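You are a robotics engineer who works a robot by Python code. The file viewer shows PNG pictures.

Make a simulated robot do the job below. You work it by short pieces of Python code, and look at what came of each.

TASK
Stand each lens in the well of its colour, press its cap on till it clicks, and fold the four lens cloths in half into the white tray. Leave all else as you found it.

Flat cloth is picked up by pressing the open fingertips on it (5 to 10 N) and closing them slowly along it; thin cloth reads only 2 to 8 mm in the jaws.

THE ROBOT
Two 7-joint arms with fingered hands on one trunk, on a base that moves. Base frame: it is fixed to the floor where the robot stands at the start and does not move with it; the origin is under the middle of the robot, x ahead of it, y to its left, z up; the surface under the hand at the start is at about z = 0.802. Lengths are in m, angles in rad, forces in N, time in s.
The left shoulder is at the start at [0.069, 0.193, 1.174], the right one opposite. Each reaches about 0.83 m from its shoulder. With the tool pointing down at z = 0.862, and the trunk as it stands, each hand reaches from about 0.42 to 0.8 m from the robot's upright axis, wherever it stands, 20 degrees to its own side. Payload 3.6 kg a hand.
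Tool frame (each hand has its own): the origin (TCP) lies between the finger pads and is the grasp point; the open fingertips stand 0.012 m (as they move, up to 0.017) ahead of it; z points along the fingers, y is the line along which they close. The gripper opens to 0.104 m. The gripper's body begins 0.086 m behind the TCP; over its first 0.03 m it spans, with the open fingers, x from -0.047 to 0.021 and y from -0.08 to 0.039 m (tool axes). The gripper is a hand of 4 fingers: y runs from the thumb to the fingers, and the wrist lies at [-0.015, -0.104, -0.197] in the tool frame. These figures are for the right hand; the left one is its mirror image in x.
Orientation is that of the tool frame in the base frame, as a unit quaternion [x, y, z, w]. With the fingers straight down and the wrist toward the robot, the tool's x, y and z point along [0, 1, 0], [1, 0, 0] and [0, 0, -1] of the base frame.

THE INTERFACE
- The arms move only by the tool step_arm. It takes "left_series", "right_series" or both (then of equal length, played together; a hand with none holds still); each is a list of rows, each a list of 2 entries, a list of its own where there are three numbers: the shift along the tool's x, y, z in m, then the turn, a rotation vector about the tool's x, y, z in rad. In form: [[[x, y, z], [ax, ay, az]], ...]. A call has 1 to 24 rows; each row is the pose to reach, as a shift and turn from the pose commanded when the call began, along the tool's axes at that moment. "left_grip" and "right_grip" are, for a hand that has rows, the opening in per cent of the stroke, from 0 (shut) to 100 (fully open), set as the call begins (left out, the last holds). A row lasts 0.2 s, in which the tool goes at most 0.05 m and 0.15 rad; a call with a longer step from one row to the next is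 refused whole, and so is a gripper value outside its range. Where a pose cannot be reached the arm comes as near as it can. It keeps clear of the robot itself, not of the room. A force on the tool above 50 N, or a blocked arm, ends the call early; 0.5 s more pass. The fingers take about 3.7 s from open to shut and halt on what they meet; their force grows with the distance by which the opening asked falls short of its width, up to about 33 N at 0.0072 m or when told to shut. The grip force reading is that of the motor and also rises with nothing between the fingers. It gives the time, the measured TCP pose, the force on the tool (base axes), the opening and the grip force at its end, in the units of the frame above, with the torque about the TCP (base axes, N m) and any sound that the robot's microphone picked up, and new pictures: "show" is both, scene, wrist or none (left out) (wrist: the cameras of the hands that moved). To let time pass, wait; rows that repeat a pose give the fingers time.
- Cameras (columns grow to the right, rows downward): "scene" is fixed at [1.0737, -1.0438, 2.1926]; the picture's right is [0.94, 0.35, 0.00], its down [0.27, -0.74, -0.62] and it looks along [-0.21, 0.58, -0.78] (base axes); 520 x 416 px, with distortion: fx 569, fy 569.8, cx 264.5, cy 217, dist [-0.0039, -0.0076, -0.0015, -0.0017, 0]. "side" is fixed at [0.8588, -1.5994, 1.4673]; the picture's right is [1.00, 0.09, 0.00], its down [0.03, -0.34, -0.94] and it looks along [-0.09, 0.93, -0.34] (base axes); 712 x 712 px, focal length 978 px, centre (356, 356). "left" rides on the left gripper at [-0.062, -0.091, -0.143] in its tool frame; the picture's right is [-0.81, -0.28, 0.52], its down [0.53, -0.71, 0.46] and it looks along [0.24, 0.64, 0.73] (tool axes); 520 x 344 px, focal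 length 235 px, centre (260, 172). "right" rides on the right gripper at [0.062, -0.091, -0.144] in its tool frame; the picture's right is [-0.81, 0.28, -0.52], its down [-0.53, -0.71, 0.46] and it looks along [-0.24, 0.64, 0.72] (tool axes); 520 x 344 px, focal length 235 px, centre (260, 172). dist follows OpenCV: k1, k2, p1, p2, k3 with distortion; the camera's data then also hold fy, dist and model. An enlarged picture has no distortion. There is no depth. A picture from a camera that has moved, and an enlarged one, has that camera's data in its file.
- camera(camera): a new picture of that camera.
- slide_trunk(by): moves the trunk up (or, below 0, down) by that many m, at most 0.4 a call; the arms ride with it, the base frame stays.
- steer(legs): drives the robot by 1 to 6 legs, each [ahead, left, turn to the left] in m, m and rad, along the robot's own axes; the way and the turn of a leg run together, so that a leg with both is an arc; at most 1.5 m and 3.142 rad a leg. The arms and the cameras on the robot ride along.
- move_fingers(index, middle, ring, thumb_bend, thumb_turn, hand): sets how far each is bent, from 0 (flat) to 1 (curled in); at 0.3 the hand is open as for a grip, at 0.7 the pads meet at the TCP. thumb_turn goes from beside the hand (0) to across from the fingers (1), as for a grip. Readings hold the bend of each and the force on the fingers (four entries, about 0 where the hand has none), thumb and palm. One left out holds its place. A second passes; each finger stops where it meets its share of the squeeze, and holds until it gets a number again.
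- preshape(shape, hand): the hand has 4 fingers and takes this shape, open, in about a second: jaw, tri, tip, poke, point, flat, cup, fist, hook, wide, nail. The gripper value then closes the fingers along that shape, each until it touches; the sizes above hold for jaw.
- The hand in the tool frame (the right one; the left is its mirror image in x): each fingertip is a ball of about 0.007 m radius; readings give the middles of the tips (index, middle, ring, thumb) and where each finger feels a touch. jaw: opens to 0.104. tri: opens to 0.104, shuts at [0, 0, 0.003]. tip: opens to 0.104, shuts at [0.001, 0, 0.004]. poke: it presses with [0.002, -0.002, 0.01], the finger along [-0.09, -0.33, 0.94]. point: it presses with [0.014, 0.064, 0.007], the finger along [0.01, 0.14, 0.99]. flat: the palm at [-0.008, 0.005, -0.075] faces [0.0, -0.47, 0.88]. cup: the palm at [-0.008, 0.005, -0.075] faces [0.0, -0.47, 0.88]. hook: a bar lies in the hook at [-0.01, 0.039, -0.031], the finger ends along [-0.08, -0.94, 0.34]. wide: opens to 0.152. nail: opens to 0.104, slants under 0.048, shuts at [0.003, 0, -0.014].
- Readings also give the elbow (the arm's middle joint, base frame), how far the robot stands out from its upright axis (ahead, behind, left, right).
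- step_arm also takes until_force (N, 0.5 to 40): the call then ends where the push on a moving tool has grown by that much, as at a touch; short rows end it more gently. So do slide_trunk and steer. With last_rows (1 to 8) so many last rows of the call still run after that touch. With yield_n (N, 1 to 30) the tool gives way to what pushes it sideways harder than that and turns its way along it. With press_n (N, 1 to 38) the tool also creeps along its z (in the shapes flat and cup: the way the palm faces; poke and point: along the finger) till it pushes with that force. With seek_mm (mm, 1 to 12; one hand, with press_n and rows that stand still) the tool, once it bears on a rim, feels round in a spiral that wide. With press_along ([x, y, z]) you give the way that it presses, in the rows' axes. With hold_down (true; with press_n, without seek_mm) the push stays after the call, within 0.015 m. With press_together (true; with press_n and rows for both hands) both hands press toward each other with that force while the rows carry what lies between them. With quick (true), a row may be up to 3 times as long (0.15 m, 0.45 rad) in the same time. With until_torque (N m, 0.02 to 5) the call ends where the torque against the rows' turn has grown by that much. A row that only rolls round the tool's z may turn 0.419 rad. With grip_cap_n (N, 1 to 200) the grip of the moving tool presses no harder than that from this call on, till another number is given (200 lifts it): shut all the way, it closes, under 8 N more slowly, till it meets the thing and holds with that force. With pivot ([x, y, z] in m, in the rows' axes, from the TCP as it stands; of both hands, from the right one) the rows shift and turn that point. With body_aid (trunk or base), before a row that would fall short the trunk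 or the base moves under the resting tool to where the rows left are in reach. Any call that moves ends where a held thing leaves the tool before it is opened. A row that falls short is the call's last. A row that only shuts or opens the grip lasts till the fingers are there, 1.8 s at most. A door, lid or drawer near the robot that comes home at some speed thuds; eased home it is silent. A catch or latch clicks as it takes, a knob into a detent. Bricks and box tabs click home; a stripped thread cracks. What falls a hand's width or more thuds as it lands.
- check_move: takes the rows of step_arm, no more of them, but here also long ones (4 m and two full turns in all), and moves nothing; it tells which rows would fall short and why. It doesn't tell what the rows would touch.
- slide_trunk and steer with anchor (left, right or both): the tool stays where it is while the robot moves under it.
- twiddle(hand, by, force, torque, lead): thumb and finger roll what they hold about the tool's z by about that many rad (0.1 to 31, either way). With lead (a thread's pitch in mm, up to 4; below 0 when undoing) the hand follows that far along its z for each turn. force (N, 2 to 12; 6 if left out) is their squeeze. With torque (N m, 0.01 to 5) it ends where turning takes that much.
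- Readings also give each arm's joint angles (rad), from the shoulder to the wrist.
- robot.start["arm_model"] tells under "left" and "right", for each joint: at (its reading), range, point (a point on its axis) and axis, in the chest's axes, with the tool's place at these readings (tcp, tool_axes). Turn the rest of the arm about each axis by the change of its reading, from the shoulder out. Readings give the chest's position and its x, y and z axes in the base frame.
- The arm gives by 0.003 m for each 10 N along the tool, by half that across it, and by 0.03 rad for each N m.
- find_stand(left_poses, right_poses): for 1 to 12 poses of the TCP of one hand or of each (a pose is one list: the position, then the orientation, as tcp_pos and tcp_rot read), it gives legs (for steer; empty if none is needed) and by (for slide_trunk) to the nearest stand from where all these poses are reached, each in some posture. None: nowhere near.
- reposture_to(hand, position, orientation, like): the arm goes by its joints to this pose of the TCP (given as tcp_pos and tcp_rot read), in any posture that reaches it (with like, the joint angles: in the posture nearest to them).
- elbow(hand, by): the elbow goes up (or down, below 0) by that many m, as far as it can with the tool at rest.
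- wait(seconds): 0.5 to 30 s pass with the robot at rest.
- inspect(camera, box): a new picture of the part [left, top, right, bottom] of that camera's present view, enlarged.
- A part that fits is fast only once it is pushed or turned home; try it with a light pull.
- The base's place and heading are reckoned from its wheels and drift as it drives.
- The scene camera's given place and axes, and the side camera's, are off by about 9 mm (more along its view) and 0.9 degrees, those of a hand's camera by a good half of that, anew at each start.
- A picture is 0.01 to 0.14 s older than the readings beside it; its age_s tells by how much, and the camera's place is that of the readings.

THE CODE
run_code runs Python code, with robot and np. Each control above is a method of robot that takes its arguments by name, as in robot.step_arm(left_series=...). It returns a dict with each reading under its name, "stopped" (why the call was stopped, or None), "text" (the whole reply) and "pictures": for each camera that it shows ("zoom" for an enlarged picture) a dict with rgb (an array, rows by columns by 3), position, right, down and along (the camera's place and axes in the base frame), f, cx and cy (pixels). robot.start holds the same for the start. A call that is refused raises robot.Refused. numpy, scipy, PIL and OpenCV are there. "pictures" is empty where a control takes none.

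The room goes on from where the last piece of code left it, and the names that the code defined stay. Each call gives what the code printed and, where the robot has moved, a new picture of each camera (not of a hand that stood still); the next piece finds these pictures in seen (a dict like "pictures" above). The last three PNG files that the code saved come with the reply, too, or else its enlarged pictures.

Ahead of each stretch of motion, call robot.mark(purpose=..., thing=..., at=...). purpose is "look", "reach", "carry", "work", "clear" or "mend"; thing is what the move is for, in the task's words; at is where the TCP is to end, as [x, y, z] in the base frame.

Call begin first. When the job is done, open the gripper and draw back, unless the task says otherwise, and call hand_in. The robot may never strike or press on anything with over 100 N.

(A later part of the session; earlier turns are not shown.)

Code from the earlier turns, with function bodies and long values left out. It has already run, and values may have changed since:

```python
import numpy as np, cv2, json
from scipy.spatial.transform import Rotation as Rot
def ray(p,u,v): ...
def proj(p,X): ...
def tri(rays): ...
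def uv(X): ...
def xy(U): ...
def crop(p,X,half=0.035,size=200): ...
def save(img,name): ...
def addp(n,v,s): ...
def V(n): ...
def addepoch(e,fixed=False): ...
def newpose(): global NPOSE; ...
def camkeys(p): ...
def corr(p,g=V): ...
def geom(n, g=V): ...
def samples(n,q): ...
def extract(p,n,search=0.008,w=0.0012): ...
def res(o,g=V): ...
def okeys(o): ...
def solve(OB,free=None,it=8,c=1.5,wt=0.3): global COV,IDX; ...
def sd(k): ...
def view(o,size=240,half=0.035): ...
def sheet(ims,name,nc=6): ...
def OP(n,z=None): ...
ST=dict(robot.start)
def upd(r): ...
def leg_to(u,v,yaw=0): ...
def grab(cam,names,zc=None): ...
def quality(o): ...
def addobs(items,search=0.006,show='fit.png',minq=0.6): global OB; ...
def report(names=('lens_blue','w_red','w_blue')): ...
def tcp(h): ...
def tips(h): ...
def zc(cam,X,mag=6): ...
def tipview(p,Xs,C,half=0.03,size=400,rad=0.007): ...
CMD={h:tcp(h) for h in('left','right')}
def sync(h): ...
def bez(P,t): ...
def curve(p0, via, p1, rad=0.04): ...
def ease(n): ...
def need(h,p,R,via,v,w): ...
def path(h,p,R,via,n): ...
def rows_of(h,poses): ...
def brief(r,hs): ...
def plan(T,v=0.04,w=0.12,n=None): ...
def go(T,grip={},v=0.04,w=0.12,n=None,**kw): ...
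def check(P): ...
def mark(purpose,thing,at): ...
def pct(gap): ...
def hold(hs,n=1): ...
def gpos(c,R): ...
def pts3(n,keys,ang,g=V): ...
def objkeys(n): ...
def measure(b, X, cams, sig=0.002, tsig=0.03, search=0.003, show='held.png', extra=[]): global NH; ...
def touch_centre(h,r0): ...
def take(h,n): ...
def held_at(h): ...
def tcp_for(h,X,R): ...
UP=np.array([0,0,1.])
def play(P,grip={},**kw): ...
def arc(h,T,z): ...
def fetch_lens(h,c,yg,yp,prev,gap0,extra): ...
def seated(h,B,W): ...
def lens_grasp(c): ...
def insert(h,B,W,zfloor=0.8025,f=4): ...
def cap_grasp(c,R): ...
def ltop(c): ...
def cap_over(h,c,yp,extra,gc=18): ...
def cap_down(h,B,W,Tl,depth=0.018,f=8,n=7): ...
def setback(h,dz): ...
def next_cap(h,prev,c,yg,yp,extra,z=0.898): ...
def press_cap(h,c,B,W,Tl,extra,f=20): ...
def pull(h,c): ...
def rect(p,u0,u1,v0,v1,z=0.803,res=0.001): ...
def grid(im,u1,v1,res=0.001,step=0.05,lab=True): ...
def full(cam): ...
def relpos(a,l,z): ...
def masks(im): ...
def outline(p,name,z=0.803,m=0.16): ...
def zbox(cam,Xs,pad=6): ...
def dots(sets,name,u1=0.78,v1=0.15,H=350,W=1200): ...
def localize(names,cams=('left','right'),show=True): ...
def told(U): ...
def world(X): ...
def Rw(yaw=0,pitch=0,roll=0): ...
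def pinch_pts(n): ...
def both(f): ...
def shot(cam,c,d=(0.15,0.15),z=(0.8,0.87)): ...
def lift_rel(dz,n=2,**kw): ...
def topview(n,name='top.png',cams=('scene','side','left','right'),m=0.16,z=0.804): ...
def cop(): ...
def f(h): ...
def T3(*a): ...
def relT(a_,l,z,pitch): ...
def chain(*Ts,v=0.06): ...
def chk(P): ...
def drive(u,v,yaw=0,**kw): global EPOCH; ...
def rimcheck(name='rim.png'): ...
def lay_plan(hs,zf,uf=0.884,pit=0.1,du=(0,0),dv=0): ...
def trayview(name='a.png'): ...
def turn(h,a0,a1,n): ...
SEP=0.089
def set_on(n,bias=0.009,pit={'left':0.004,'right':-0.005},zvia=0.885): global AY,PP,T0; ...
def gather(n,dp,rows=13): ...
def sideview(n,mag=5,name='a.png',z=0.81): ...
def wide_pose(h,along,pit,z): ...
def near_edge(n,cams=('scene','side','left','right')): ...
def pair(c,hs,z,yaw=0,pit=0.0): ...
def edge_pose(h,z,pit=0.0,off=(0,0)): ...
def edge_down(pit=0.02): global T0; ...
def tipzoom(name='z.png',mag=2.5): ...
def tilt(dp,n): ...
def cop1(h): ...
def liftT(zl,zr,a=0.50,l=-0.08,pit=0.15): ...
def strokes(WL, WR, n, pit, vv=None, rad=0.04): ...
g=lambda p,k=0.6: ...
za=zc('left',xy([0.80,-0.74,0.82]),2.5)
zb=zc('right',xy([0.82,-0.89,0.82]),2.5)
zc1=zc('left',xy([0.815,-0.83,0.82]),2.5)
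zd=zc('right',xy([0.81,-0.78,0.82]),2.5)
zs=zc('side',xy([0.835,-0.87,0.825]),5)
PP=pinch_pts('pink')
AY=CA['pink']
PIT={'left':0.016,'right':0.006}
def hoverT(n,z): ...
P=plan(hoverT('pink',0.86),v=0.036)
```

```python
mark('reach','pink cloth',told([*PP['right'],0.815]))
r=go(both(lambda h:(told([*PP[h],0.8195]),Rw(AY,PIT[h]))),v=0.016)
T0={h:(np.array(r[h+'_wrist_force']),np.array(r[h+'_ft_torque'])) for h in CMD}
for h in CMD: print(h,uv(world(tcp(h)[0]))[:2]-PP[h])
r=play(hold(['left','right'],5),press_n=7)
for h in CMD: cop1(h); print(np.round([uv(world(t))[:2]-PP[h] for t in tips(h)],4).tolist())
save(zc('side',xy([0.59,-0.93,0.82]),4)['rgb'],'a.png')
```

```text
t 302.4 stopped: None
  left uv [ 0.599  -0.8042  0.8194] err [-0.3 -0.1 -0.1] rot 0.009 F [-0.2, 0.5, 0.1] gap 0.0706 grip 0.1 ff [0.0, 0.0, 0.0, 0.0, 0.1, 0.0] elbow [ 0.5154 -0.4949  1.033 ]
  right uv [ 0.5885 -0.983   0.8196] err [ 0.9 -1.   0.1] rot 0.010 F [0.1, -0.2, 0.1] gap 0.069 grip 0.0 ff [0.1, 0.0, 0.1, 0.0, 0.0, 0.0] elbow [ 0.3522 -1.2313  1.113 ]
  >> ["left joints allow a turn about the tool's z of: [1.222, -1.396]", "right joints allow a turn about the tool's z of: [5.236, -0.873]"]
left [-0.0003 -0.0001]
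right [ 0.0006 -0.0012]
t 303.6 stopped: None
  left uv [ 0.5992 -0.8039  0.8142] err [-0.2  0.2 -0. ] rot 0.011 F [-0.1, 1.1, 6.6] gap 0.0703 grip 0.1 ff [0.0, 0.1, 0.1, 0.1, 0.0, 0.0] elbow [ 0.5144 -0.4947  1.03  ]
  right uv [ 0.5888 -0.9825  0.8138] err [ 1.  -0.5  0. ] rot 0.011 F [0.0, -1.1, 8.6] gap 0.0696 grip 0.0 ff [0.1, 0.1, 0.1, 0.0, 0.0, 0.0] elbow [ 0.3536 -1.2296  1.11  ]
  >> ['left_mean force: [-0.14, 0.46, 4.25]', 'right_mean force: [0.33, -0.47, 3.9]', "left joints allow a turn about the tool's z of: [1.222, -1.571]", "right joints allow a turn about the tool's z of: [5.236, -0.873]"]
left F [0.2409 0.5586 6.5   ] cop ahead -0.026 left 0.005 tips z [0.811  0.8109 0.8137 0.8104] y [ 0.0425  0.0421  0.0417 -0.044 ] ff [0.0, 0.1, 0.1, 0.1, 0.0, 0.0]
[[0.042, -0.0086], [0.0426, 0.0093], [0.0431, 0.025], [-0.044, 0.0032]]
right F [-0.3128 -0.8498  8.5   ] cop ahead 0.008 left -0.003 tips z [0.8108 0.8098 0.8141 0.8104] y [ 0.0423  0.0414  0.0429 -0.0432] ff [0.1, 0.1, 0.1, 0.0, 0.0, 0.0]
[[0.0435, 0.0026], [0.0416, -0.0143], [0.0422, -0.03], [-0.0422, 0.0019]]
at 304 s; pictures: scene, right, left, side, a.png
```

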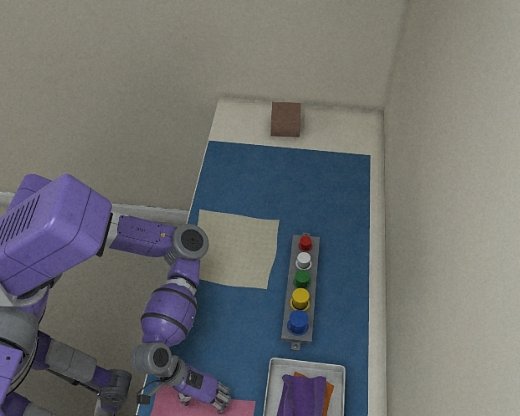

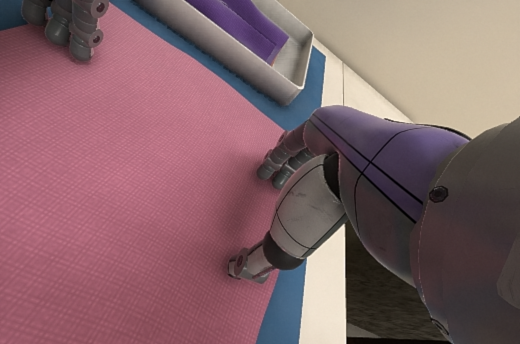

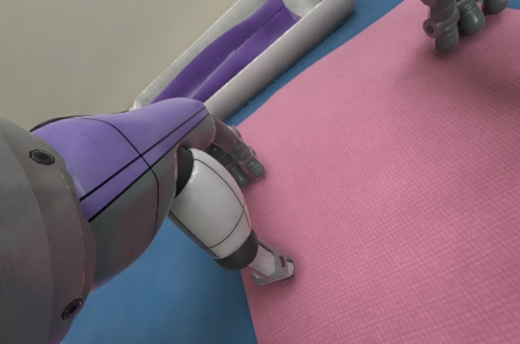

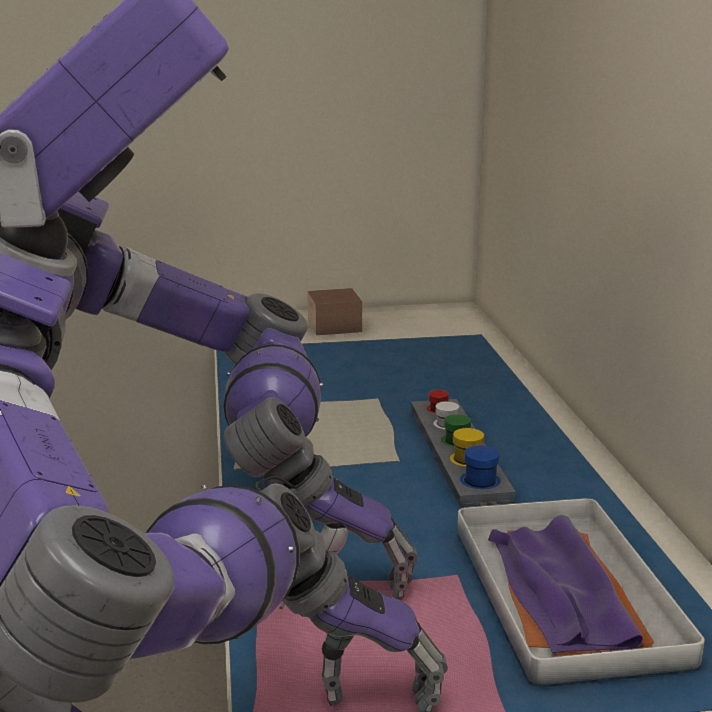

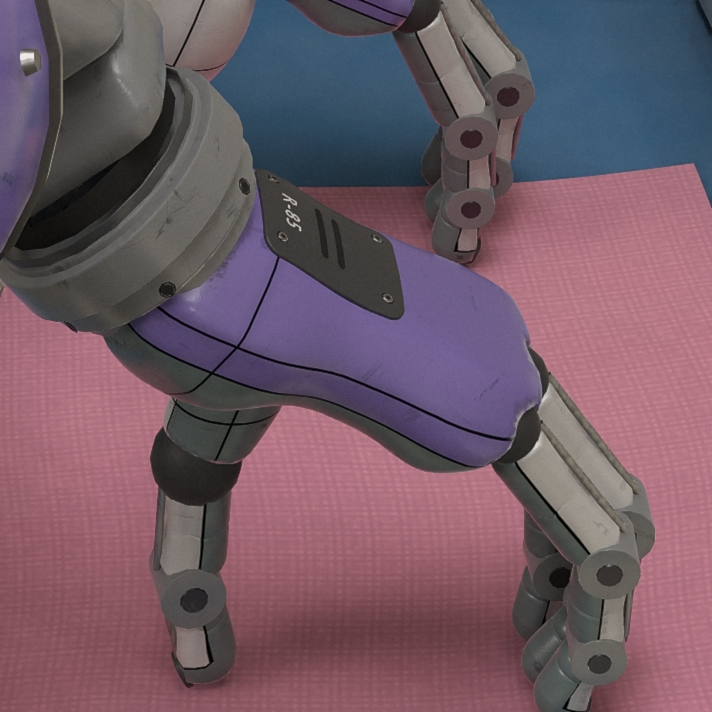

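```python
mark('work','pink cloth',tcp('right')[0])
r=play(tilt({'left':-0.017,'right':-0.007},19),{'left':0,'right':0},press_n=7,grip_cap_n=7.5)
for h in CMD: cop1(h)
save(zc('side',xy([0.59,-0.90,0.82]),3.2)['rgb'],'a.png')
tipzoom()
topview('pink',m=0.16)
```

```text
t 307.9 stopped: None
  left uv [ 0.6008 -0.8041  0.8141] err [ 1.4  0.4 -0. ] rot 0.008 F [2.0, -0.2, 3.7] gap 0.0244 grip 7.5 ff [0.1, 0.0, 0.0, 0.0, 0.0, 0.0] elbow [ 0.5144 -0.4947  1.03  ]
  right uv [ 0.5912 -0.9824  0.8131] err [ 3.3  0.2 -0. ] rot 0.020 F [3.7, 0.4, 7.6] gap 0.034 grip 7.1 ff [0.0, 0.0, 0.0, 0.0, 0.1, 0.0] elbow [ 0.3546 -1.2298  1.109 ]
  >> ['left_mean force: [1.4, 0.37, 6.92]', 'right_mean force: [0.72, -0.41, 6.55]', "left joints allow a turn about the tool's z of: [1.222, -1.571]", "right joints allow a turn about the tool's z of: [5.236, -0.873]"]
left F [ 1.9681 -1.2068  3.6   ] cop ahead 0.013 left 0.022 tips z [0.811  0.8118 0.8139 0.8136] y [ 0.019   0.0228  0.0192 -0.0047] ff [0.1, 0.0, 0.0, 0.0, 0.0, 0.0]
right F [ 3.6389 -0.2802  7.5   ] cop ahead 0.032 left -0.011 tips z [0.8105 0.8103 0.8132 0.8123] y [ 0.0163  0.0347  0.0219 -0.0134] ff [0.0, 0.0, 0.0, 0.0, 0.1, 0.0]
at 308 s; pictures: scene, right, left, side, a.png, z.png, top.png
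```

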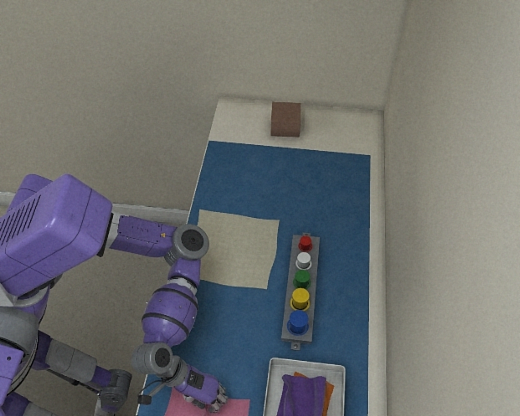

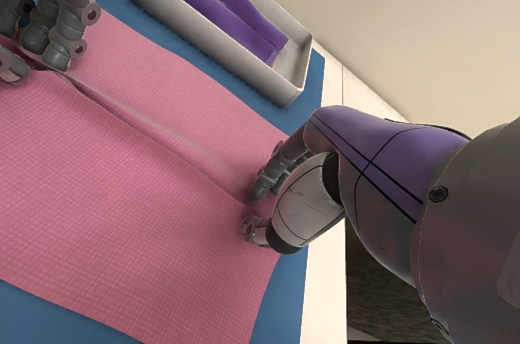

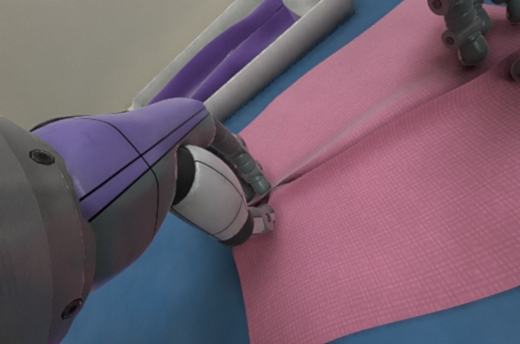

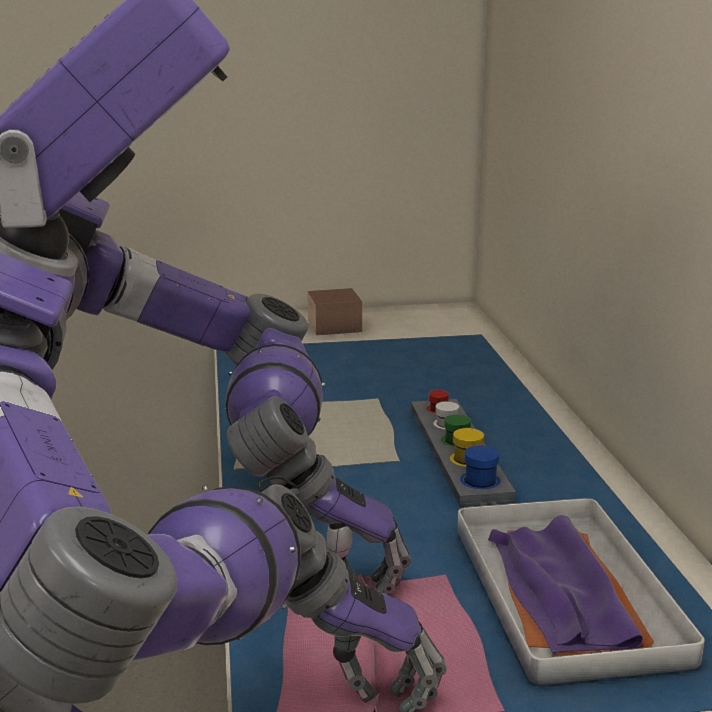

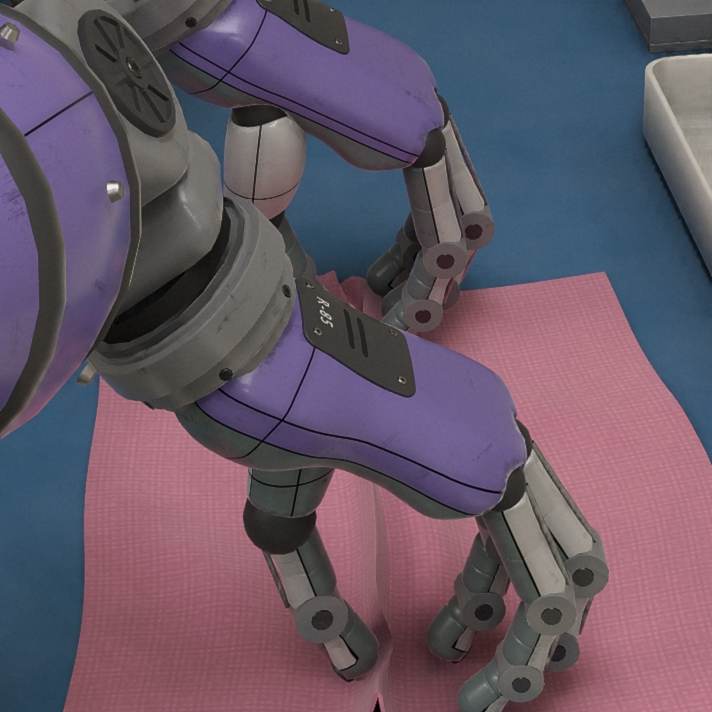

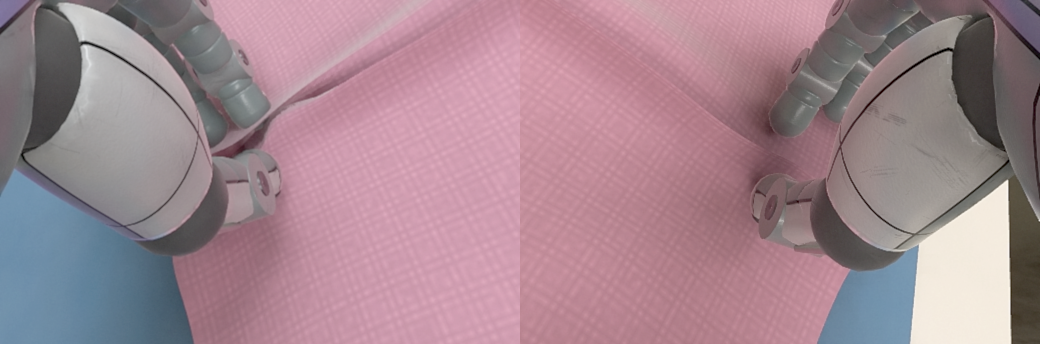

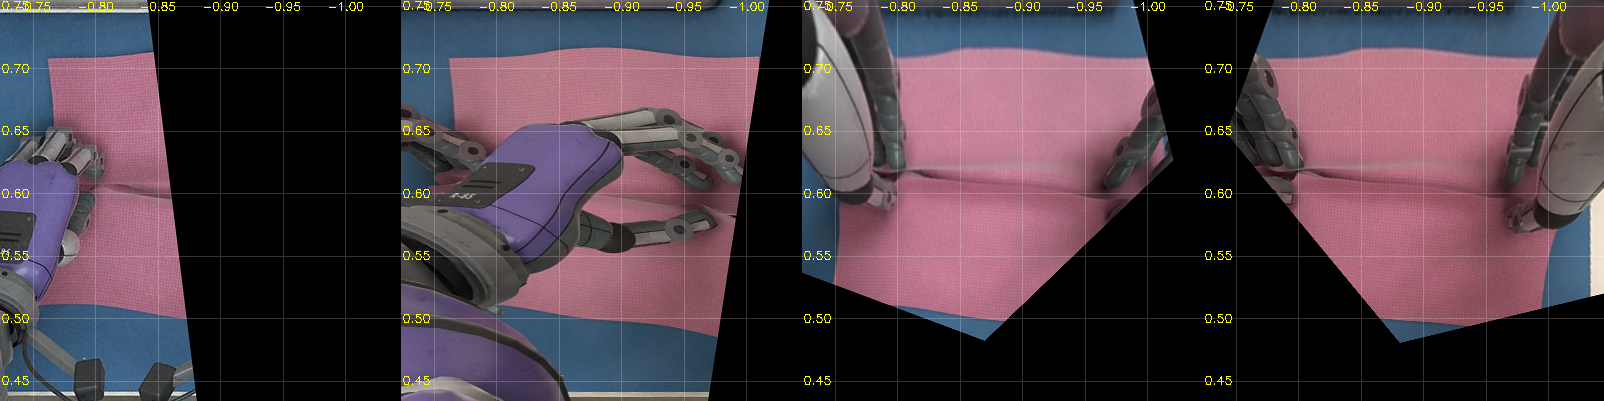

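```python
r=play(hold(['left','right'],6),{'left':0,'right':0},press_n=7,grip_cap_n=18)
for h in CMD: cop1(h)
save(zc('side',xy([0.59,-0.90,0.82]),3.2)['rgb'],'a.png')
tipzoom()
topview('pink',m=0.16)
```

```text
t 309.6 stopped: None
  left uv [ 0.6007 -0.8039  0.8135] err [ 1.2  0.6 -0. ] rot 0.012 F [3.2, 0.5, 7.9] gap 0.0158 grip 17.6 ff [0.1, 0.0, 0.1, 0.0, 0.0, 0.0] elbow [ 0.5137 -0.4935  1.029 ]
  right uv [ 0.59   -0.9821  0.8138] err [ 2.1  0.2 -0. ] rot 0.008 F [1.9, -0.1, 9.4] gap 0.0125 grip 18.4 ff [0.0, 0.0, 0.0, 0.0, 0.1, 0.1] elbow [ 0.3536 -1.2296  1.11  ]
  >> ['left_mean force: [2.85, 0.07, 6.23]', 'right_mean force: [2.89, 0.35, 7.85]', "left joints allow a turn about the tool's z of: [1.222, -1.571]", "right joints allow a turn about the tool's z of: [5.236, -0.873]"]
left F [ 3.3009 -0.8148  7.8   ] cop ahead 0.013 left -0.001 tips z [0.8106 0.8114 0.8131 0.8143] y [0.0178 0.0149 0.0138 0.0016] ff [0.1, 0.0, 0.1, 0.0, 0.0, 0.0]
right F [ 1.7715 -0.3343  9.3   ] cop ahead 0.009 left 0.005 tips z [0.81   0.8119 0.8143 0.8146] y [ 0.0114  0.0151  0.0121 -0.0014] ff [0.0, 0.0, 0.0, 0.0, 0.1, 0.1]
at 310 s; pictures: scene, right, left, side, a.png, z.png, top.png
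```

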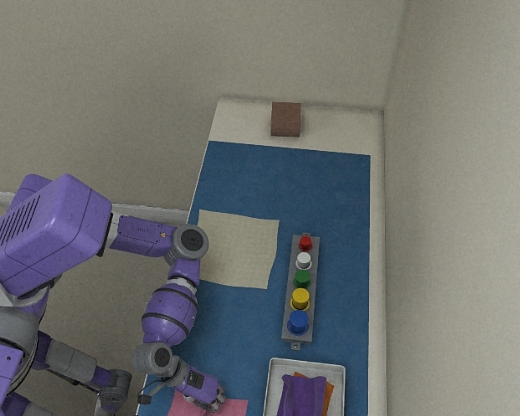

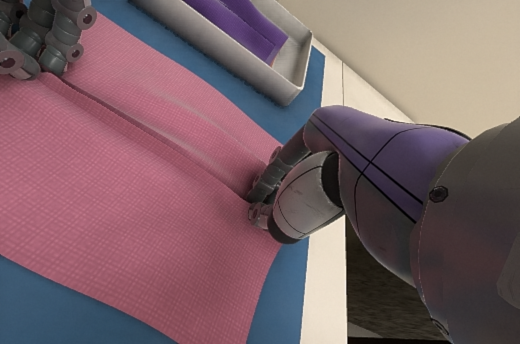

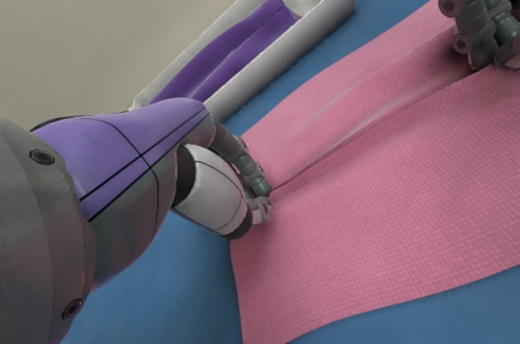

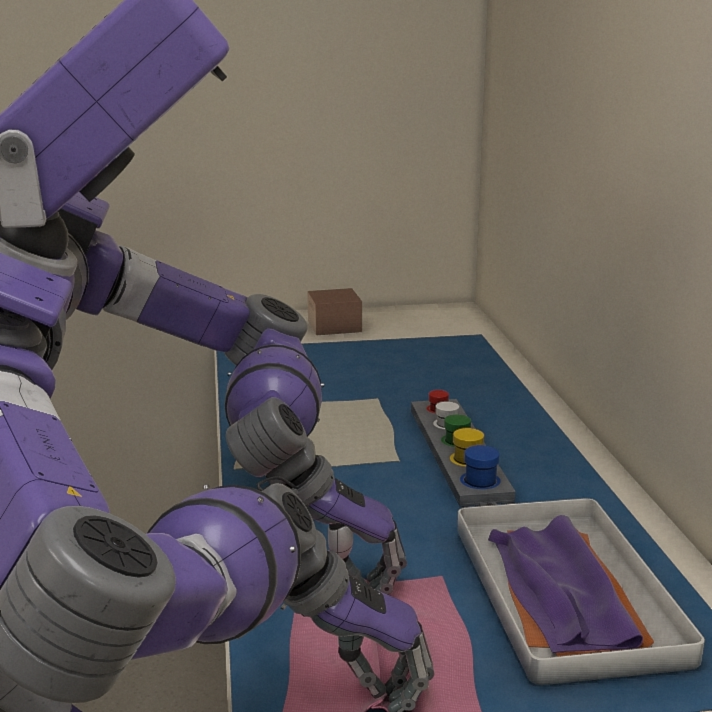

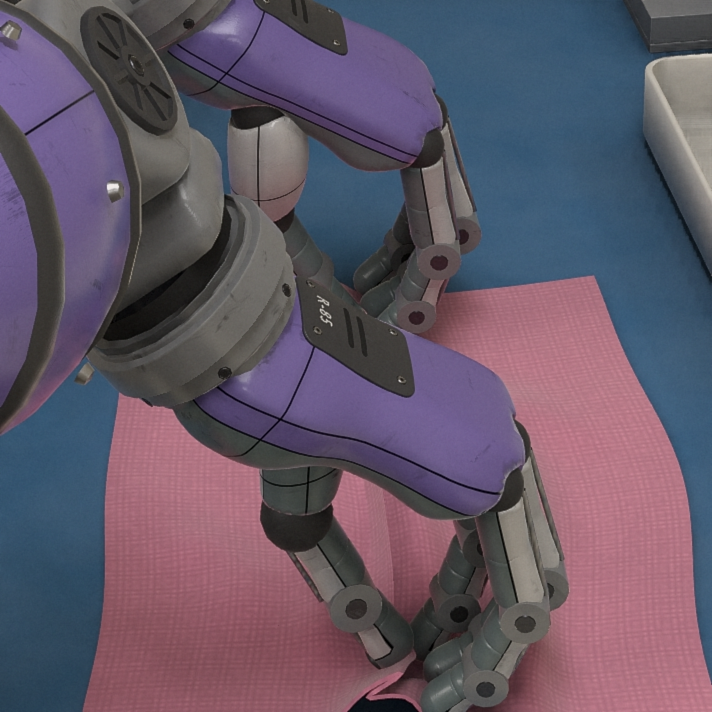

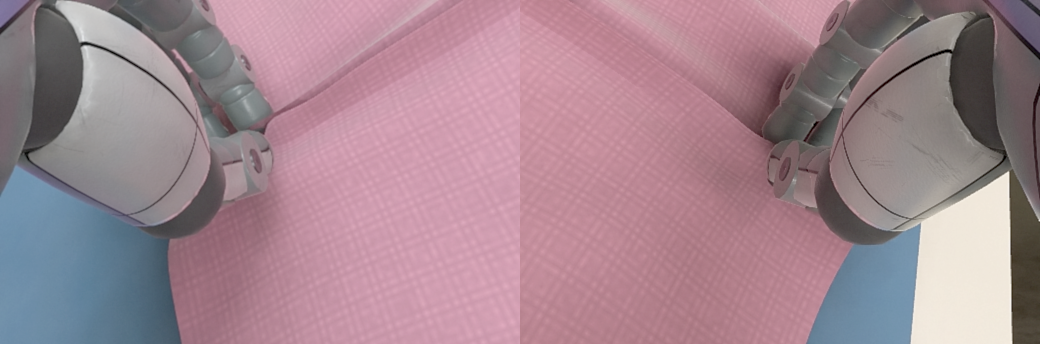

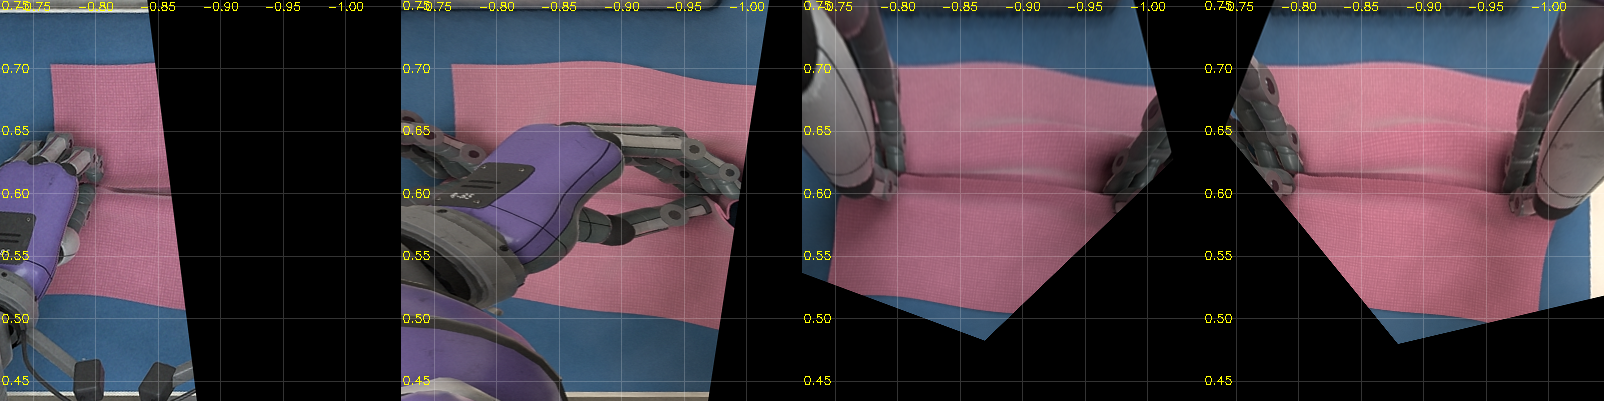

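```python
VC=-0.8175
def f(h):
    s=1 if h=='left' else -1; p0=CMD[h][0]
    return (told([0.68,VC+s*0.089,0.962]),Rw(0,0.08),[np.r_[p0[:2],0.93]])
P=plan(both(f),v=0.022); t=chk(P); print(len(P['left']),t); assert 'every row' in t
mark('carry','pink cloth',P['right'][-1][0])
r=play(P)
for h in CMD: CMD[h]=(np.r_[CMD[h][0][:2],tcp(h)[0][2]],CMD[h][1])
zs=zc('side',xy([0.68,-0.87,0.91]),3.2); save(g(zs,0.8),'a.png')
tipzoom(mag=1.5)
```

```text
14 every row is in reach
t 311.7 stopped: stopped in row 9 (right hand): the held thing left the tool; the commanded pose is now the measured one
  left uv [ 0.6182 -0.7889  0.9314] err [ 1.4  1.9 -2.4] rot 0.007 F [-0.3, 0.4, 0.2] gap 0.0102 grip 18.0 ff [0.0, 0.1, 0.0, 0.0, 0.0, 0.0] elbow [ 0.5338 -0.4871  1.084 ]
  right uv [ 0.6121 -0.9658  0.9334] err [ 2.1  1.  -2.7] rot 0.007 F [0.2, -0.3, -0.3] gap 0.0 grip 0.1 ff [0.1, 0.0, 0.0, 0.0, 0.1, 0.1] elbow [ 0.3602 -1.2322  1.145 ]
  >> ["left joints allow a turn about the tool's z of: [4.363, -1.396]", "right joints allow a turn about the tool's z of: [5.236, -0.698]", 'stopped in row 9 (right hand): the held thing left the tool; the commanded pose is now the measured one']
at 312 s; pictures: scene, right, left, side, a.png, z.png
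```

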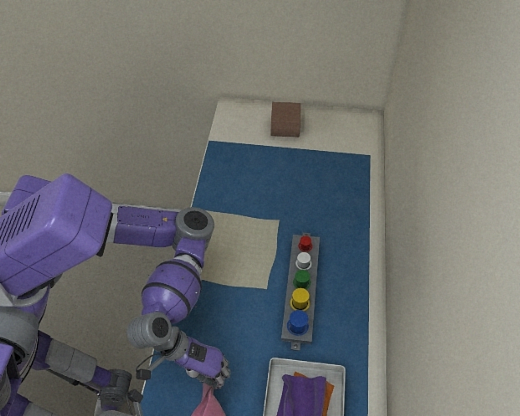

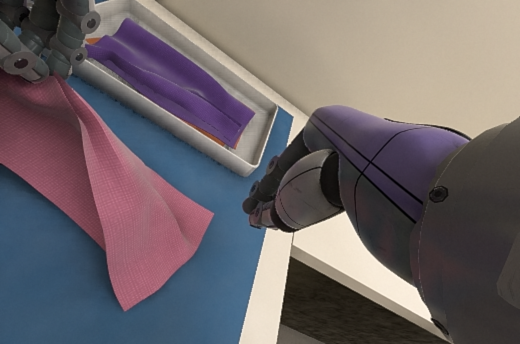

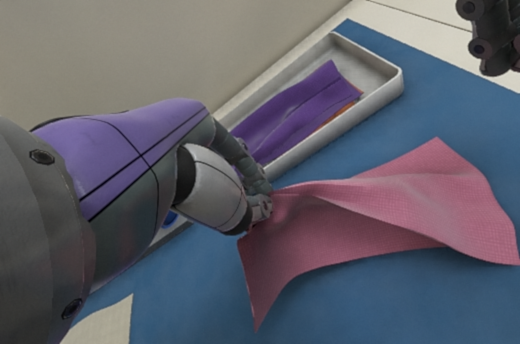

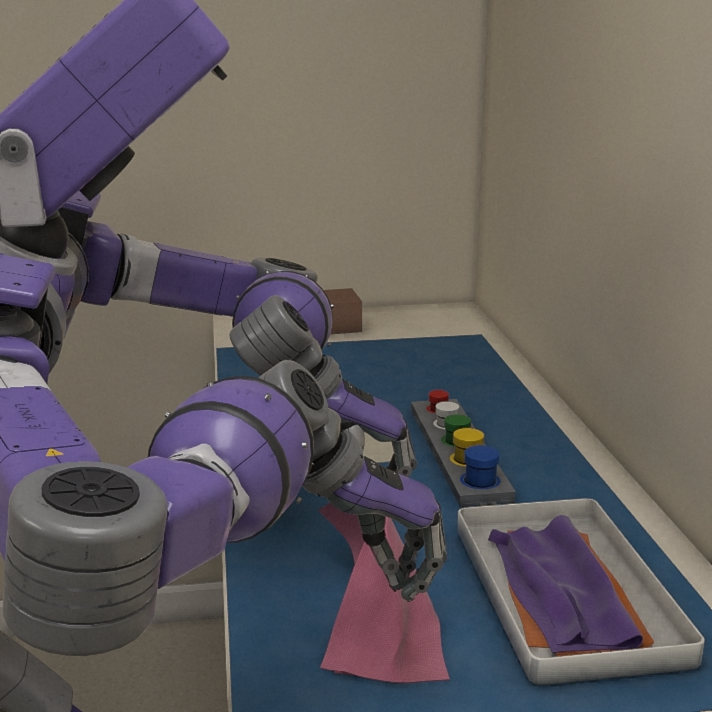

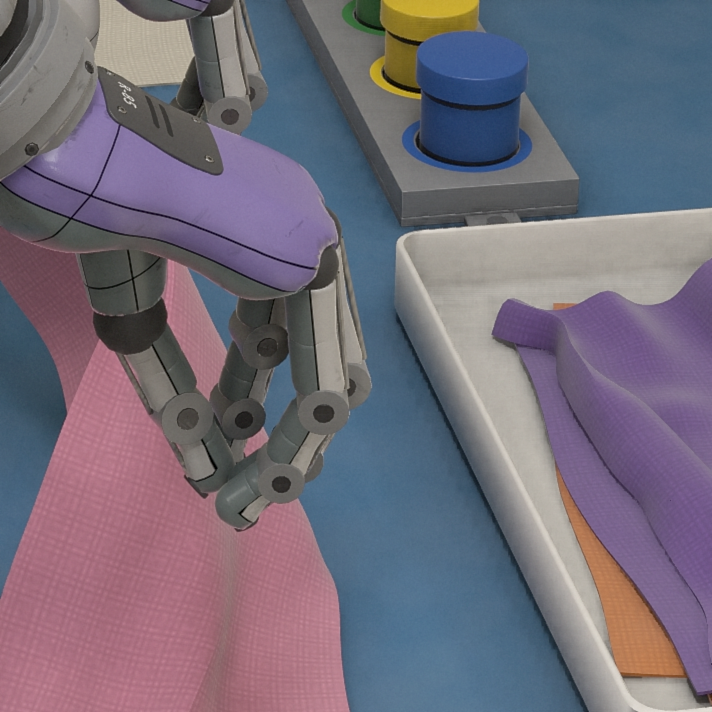

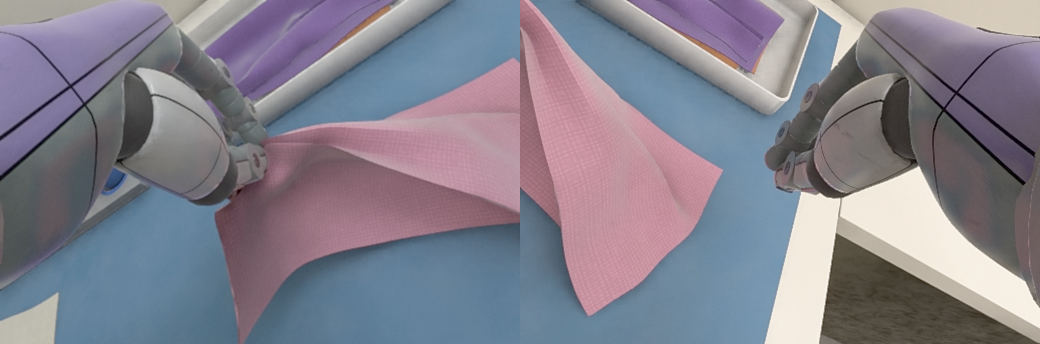

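```python
sync('left');sync('right')
zs=zc('side',xy([0.60,-0.90,0.84]),3.2); save(g(zs,1.0),'a.png')
za=zc('left',xy([0.60,-0.88,0.84]),1.8); zb=zc('right',xy([0.60,-0.88,0.84]),1.8)
sheet([g(za,1.0),g(zb,1.0)],'z.png',2)
topview('pink',m=0.16)
```

```text
at 313 s; pictures: a.png, z.png, top.png
```

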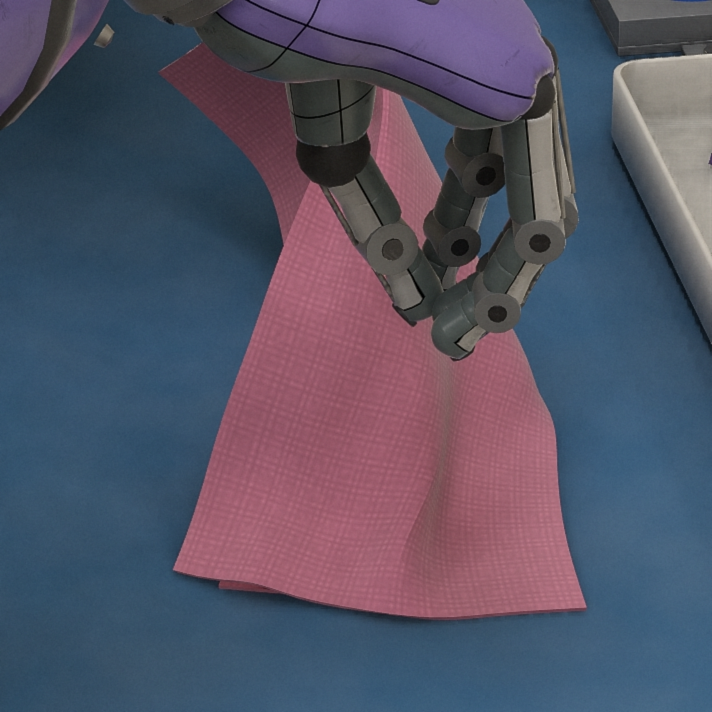

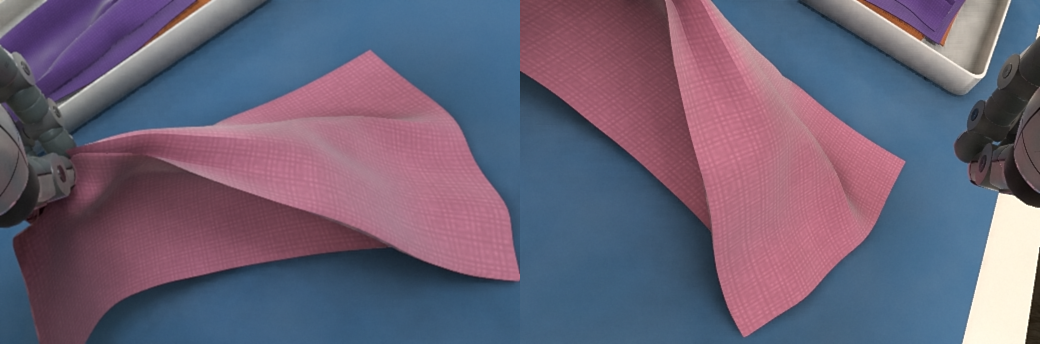

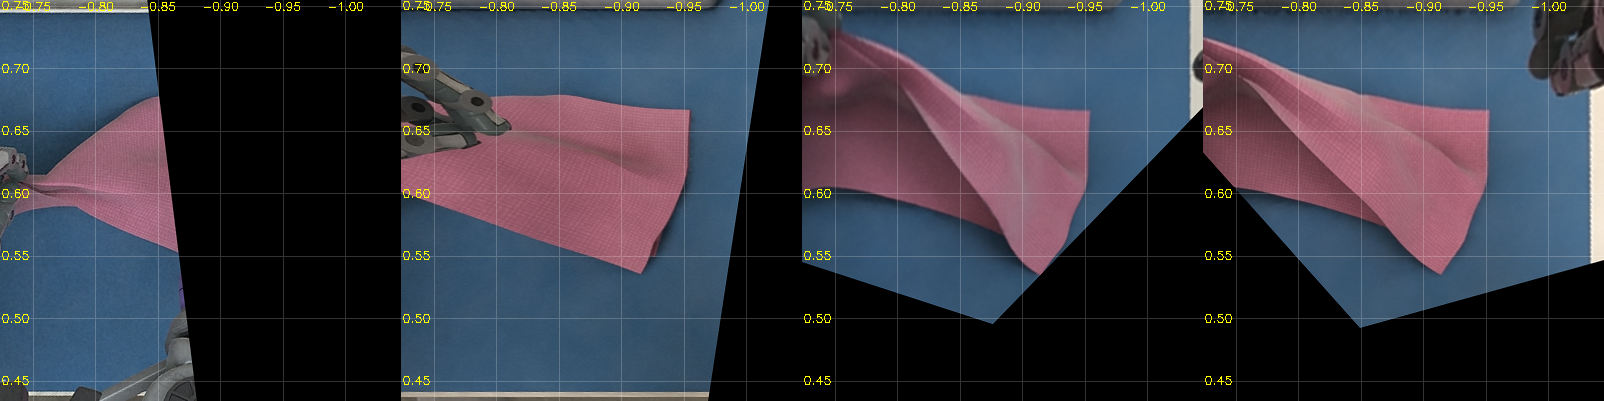

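```python
def closest_on_poly(o,d,p,poly):
    best=None
    for t in np.linspace(0.05,2.0,4000):
        q=proj(p,o+d*t)[0]
        for a,b in zip(poly[:-1],poly[1:]):
            a=np.array(a,float);b=np.array(b,float); s=np.clip((q-a)@(b-a)/((b-a)@(b-a)),0,1); e=np.linalg.norm(a+s*(b-a)-q)
            if best is None or e<best[0]: best=(e,t)
    return o+d*best[1],best[0]
side_poly=[(174,570),(205,478),(245,362),(283,248),(311,180)]
left_poly=[(517,281),(470,274),(420,260),(390,248),(300,209),(160,160)]
for px in [(745,336),(728,305),(716,270),(709,230),(697,170),(685,110),(674,55)]:
    o,d=ray(corr(zb),px[0]-520,px[1])
    best=None
    ts=np.linspace(0.1,0.5,801); Xs=o+ts[:,None]*d
    out=[]
    for p,poly in((zs,side_poly),(za,left_poly)):
        Q=proj(corr(p),Xs); E=np.full(len(ts),1e9)
        for a,b in zip(poly[:-1],poly[1:]):
            a=np.array(a,float);b=np.array(b,float); s=np.clip((Q-a)@(b-a)/((b-a)@(b-a)),0,1); E=np.minimum(E,np.linalg.norm(a+s[:,None]*(b-a)-Q,axis=1))
        i=E.argmin(); out.append((uv(Xs[i]).round(4).tolist(),round(E[i],1)))
    print(px,out)
X,e=tri([ray(corr(zs),586,608),ray(corr(zb),905-520,161),ray(corr(za),370,50)]); print('far corner',uv(X),e)
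X,e=tri([ray(corr(zs),174,570),ray(corr(zb),745-520,336),ray(corr(za),519,281)]); print('fold end',uv(X),e)
o,d=ray(corr(zs),219,589); print('under corner',uv(o+d*(0.8035-o[2])/d[2]))
z6=zc('side',xy([0.565,-0.92,0.81]),8); save(g(z6,0.8),'a.png')
z7=zc('left',xy([0.56,-0.89,0.82]),3); z8=zc('right',xy([0.56,-0.89,0.82]),3); sheet([g(z7,0.8),g(z8,0.8)],'z.png',2)
```

```text
(745, 336) [([0.5358, -0.9143, 0.803], np.float64(1.9)), ([0.537, -0.9151, 0.7921], np.float64(0.1))]
(728, 305) [([0.5441, -0.899, 0.8109], np.float64(0.0)), ([0.5441, -0.899, 0.8109], np.float64(0.0))]
(716, 270) [([0.5532, -0.8854, 0.8252], np.float64(0.2)), ([0.5528, -0.8855, 0.8276], np.float64(0.1))]
(709, 230) [([0.5632, -0.8737, 0.8439], np.float64(0.2)), ([0.5629, -0.8738, 0.8453], np.float64(0.0))]
(697, 170) [([0.5764, -0.8573, 0.8687], np.float64(0.3)), ([0.5747, -0.8582, 0.8738], np.float64(0.0))]
(685, 110) [([0.5885, -0.8427, 0.8897], np.float64(0.2)), ([0.5873, -0.8434, 0.8924], np.float64(0.1))]
(674, 55) [([0.6027, -0.8277, 0.8991], np.float64(22.6)), ([0.5988, -0.8303, 0.9062], np.float64(0.1))]
far corner [ 0.6668 -0.9536  0.8027] [0.00045384238377722445, 0.0006404524074349893, 0.0009271703777555937]
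fold end [ 0.5357 -0.9142  0.8029] [0.0008203699782491995, 0.0001916283354503858, 0.001005426593414427]
under corner [ 0.5499 -0.9269  0.8035]
at 313 s; pictures: a.png, z.png
```

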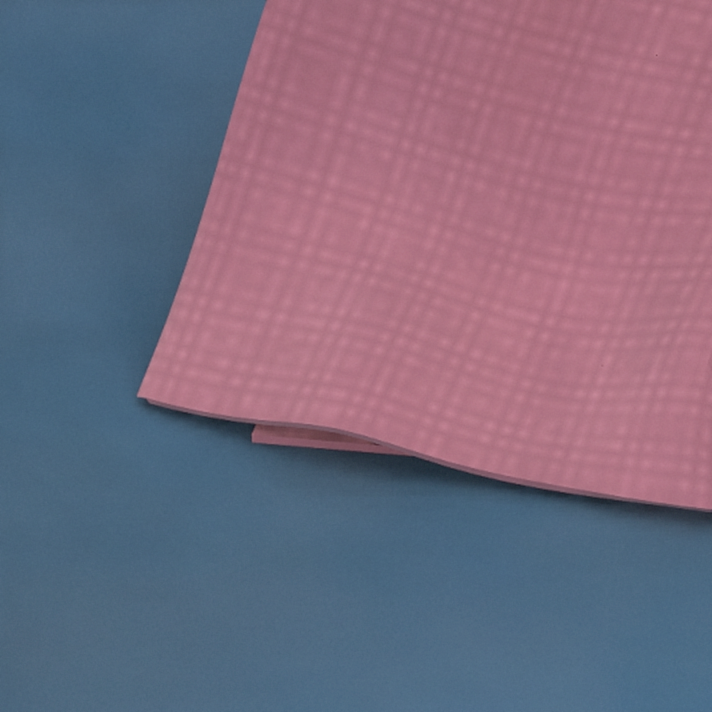

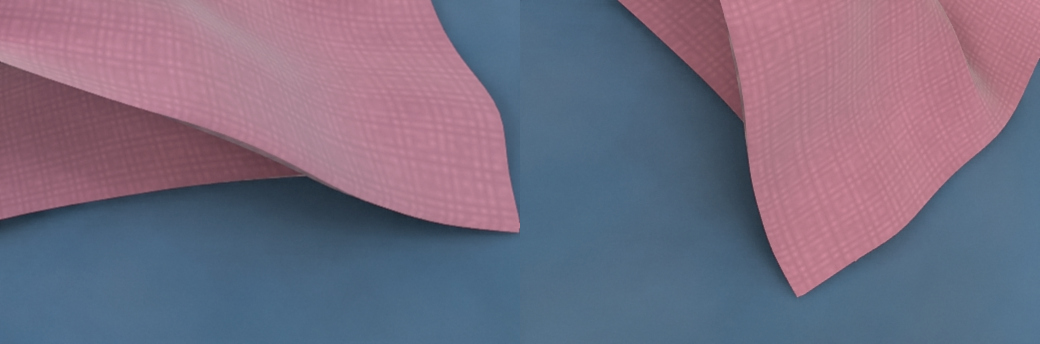

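```python
def match(pA,pts,pB,poly,t0=0.1,t1=0.5):
    out=[]
    for px in pts:
        o,d=ray(corr(pA),*px); ts=np.linspace(t0,t1,1601); Xs=o+ts[:,None]*d; Q=proj(corr(pB),Xs); E=np.full(len(ts),1e9)
        for a,b in zip(poly[:-1],poly[1:]):
            a=np.array(a,float);b=np.array(b,float); s=np.clip((Q-a)@(b-a)/((b-a)@(b-a)),0,1); E=np.minimum(E,np.linalg.norm(a+s[:,None]*(b-a)-Q,axis=1))
        i=E.argmin(); out.append(uv(Xs[i])); print(px,uv(Xs[i]),round(E[i],1))
    return out
# hem: right camera points against the side camera's outline
match(zb,[(185,228),(150,185),(110,150),(60,112),(10,76)],zs,[(283,248),(279,215),(265,178),(235,145),(195,108),(160,71)])
print('vs left')
match(zb,[(185,228),(150,185),(110,150),(60,112),(10,76)],za,[(390,248),(330,252),(270,262),(200,279),(130,294),(105,315)])
for pit,roll,yaw in [(0.1,0,-0.3),(0.1,0.2,-0.3),(0.25,0.2,-0.3),(0.1,0.2,-0.15),(0.25,0.25,-0.15),(0.4,0.2,-0.2)]:
    T={'right':(told([0.568,-0.890,0.819]),Rw(yaw,pit,roll),[told([0.58,-0.93,0.91]),told([0.565,-0.89,0.87])])}
    print(pit,roll,yaw,np.round(uv(Rw(yaw,pit,roll)[:,0]),2),chk(plan(T,v=0.03)))
```

```text
(185, 228) [ 0.5321 -0.884   0.972 ] 19.4
(150, 185) [ 0.5383 -0.8723  0.9668] 3.1
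(110, 150) [ 0.5462 -0.8569  0.9515] 0.0
(60, 112) [ 0.5578 -0.8326  0.9264] 0.1
(10, 76) [ 0.5943 -0.7689  0.8334] 0.0
vs left
(185, 228) [ 0.5723 -0.8682  0.8071] 0.0
(150, 185) [ 0.6072 -0.8253  0.7276] 0.0
(110, 150) [ 0.6437 -0.766   0.6425] 0.0
(60, 112) [ 0.6283 -0.7483  0.719 ] 0.0
(10, 76) [ 0.6087 -0.7485  0.7936] 0.0
0.1 0 -0.3 [0.3  0.95 0.  ] right hand would fall short: row 4, 5 (row 4: joint 4 at its end (1 is at the shoulder); short by 0.027 m and 0.052 rad; another posture of the arm reaches the last pose; with body_aid the robot looks for a place from which the ro
0.1 0.2 -0.3 [0.29 0.94 0.2 ] right hand would fall short: row 3, 4, 5, 6, 7, 8, 9 (row 3: joint 4 at its end (1 is at the shoulder); short by 0.006 m and 0.017 rad; another posture of the arm reaches the last pose; with body_aid the robot looks for a place fr
0.25 0.2 -0.3 [0.29 0.94 0.2 ] right hand would fall short: row 3, 4, 5, 6, 7, 8, 9 (row 3: joint 4 at its end (1 is at the shoulder); short by 0.013 m and 0.035 rad; another posture of the arm reaches the last pose; with body_aid the robot looks for a place fr
0.1 0.2 -0.15 [0.15 0.97 0.2 ] right hand would fall short: row 4, 5, 6, 7, 8, 9 (row 4: joint 4 at its end (1 is at the shoulder); short by 0.027 m and 0.035 rad; another posture of the arm reaches the last pose; with body_aid the robot looks for a place from 
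0.25 0.25 -0.15 [0.15 0.96 0.25] right hand would fall short: row 3, 4, 5, 6, 7, 8, 9 (row 3: joint 4 at its end (1 is at the shoulder); short by 0.011 m and 0.017 rad; another posture of the arm reaches the last pose; with body_aid the robot looks for a place fr
0.4 0.2 -0.2 [0.2  0.96 0.2 ] right hand would fall short: row 3, 4, 5, 6, 7, 8, 9 (row 3: joint 4 at its end (1 is at the shoulder); short by 0.016 m and 0.052 rad; another posture of the arm reaches the last pose; with body_aid the robot looks for a place fr
at 313 s; pictures: scene, side
```

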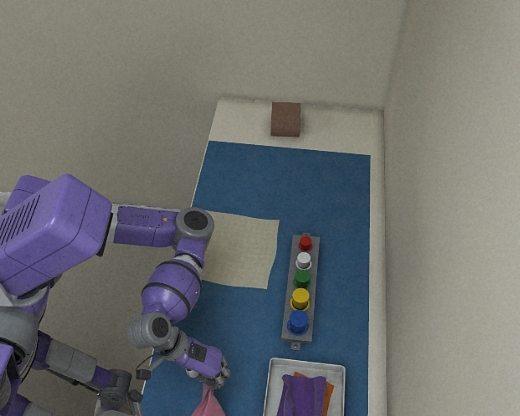

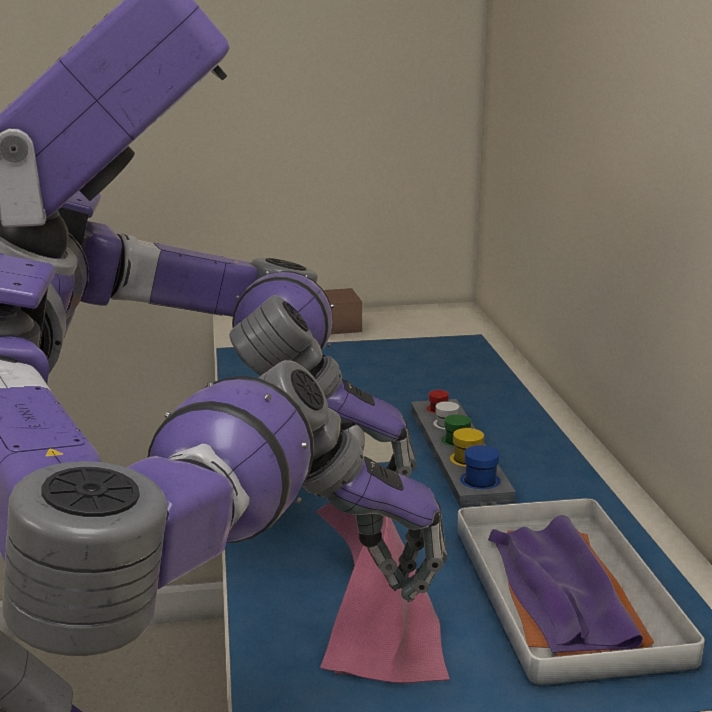

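```python
def chkf(P): return robot.check_move(**{h+'_series':rows_of(h,P[h]) for h in P})['text'].split('\nleft fingertips')[0].split('\nright fingertips')[0]
print(ST['trunk travel left (down, up)'],uv(ST['chest position']),ST['right_joint angles'])
for pit,roll,yaw,via in [(0.1,0.0,-0.3,[(0.59,-0.93,0.87)]),(0.1,0.2,-0.3,[(0.59,-0.93,0.87)]),(0.05,0.1,-0.3,[(0.59,-0.92,0.86)]),(0.05,0.1,-0.5,[(0.59,-0.92,0.86)])]:
    T={'right':(told([0.568,-0.890,0.819]),Rw(yaw,pit,roll),[told(v) for v in via])}
    print(pit,roll,yaw,chkf(plan(T,v=0.03)),'\n')
def pose7(p,R): return [*map(float,p),*map(float,Rot.from_matrix(R).as_quat())]
Rp=Rw(-0.3,0.15,0.2)
print(robot.find_stand(right_poses=[pose7(told([0.568,-0.89,0.819]),Rp),pose7(told([0.56,-0.89,0.87]),Rp)],left_poses=[pose7(*CMD['left'])])['text'])
```

```text
[-0.405, 0.131] [ 0.224  -0.7511  1.1815] [1.822, 1.257, -1.51, 2.433, -2.407, 1.297, -1.829]
0.1 0.0 -0.3 every row is in reach 

0.1 0.2 -0.3 right hand would fall short: row 5, 6, 7, 8 (row 5: joint 5 at its end (1 is at the shoulder); short by 0.007 m and 0.017 rad; another posture of the arm reaches the last pose; with body_aid the robot looks for a place from which the rows are in reach) 

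0.05 0.1 -0.3 every row is in reach 

0.05 0.1 -0.5 every row is in reach 

legs: []
by: 0.1
at 313 s; pictures: scene, side
```

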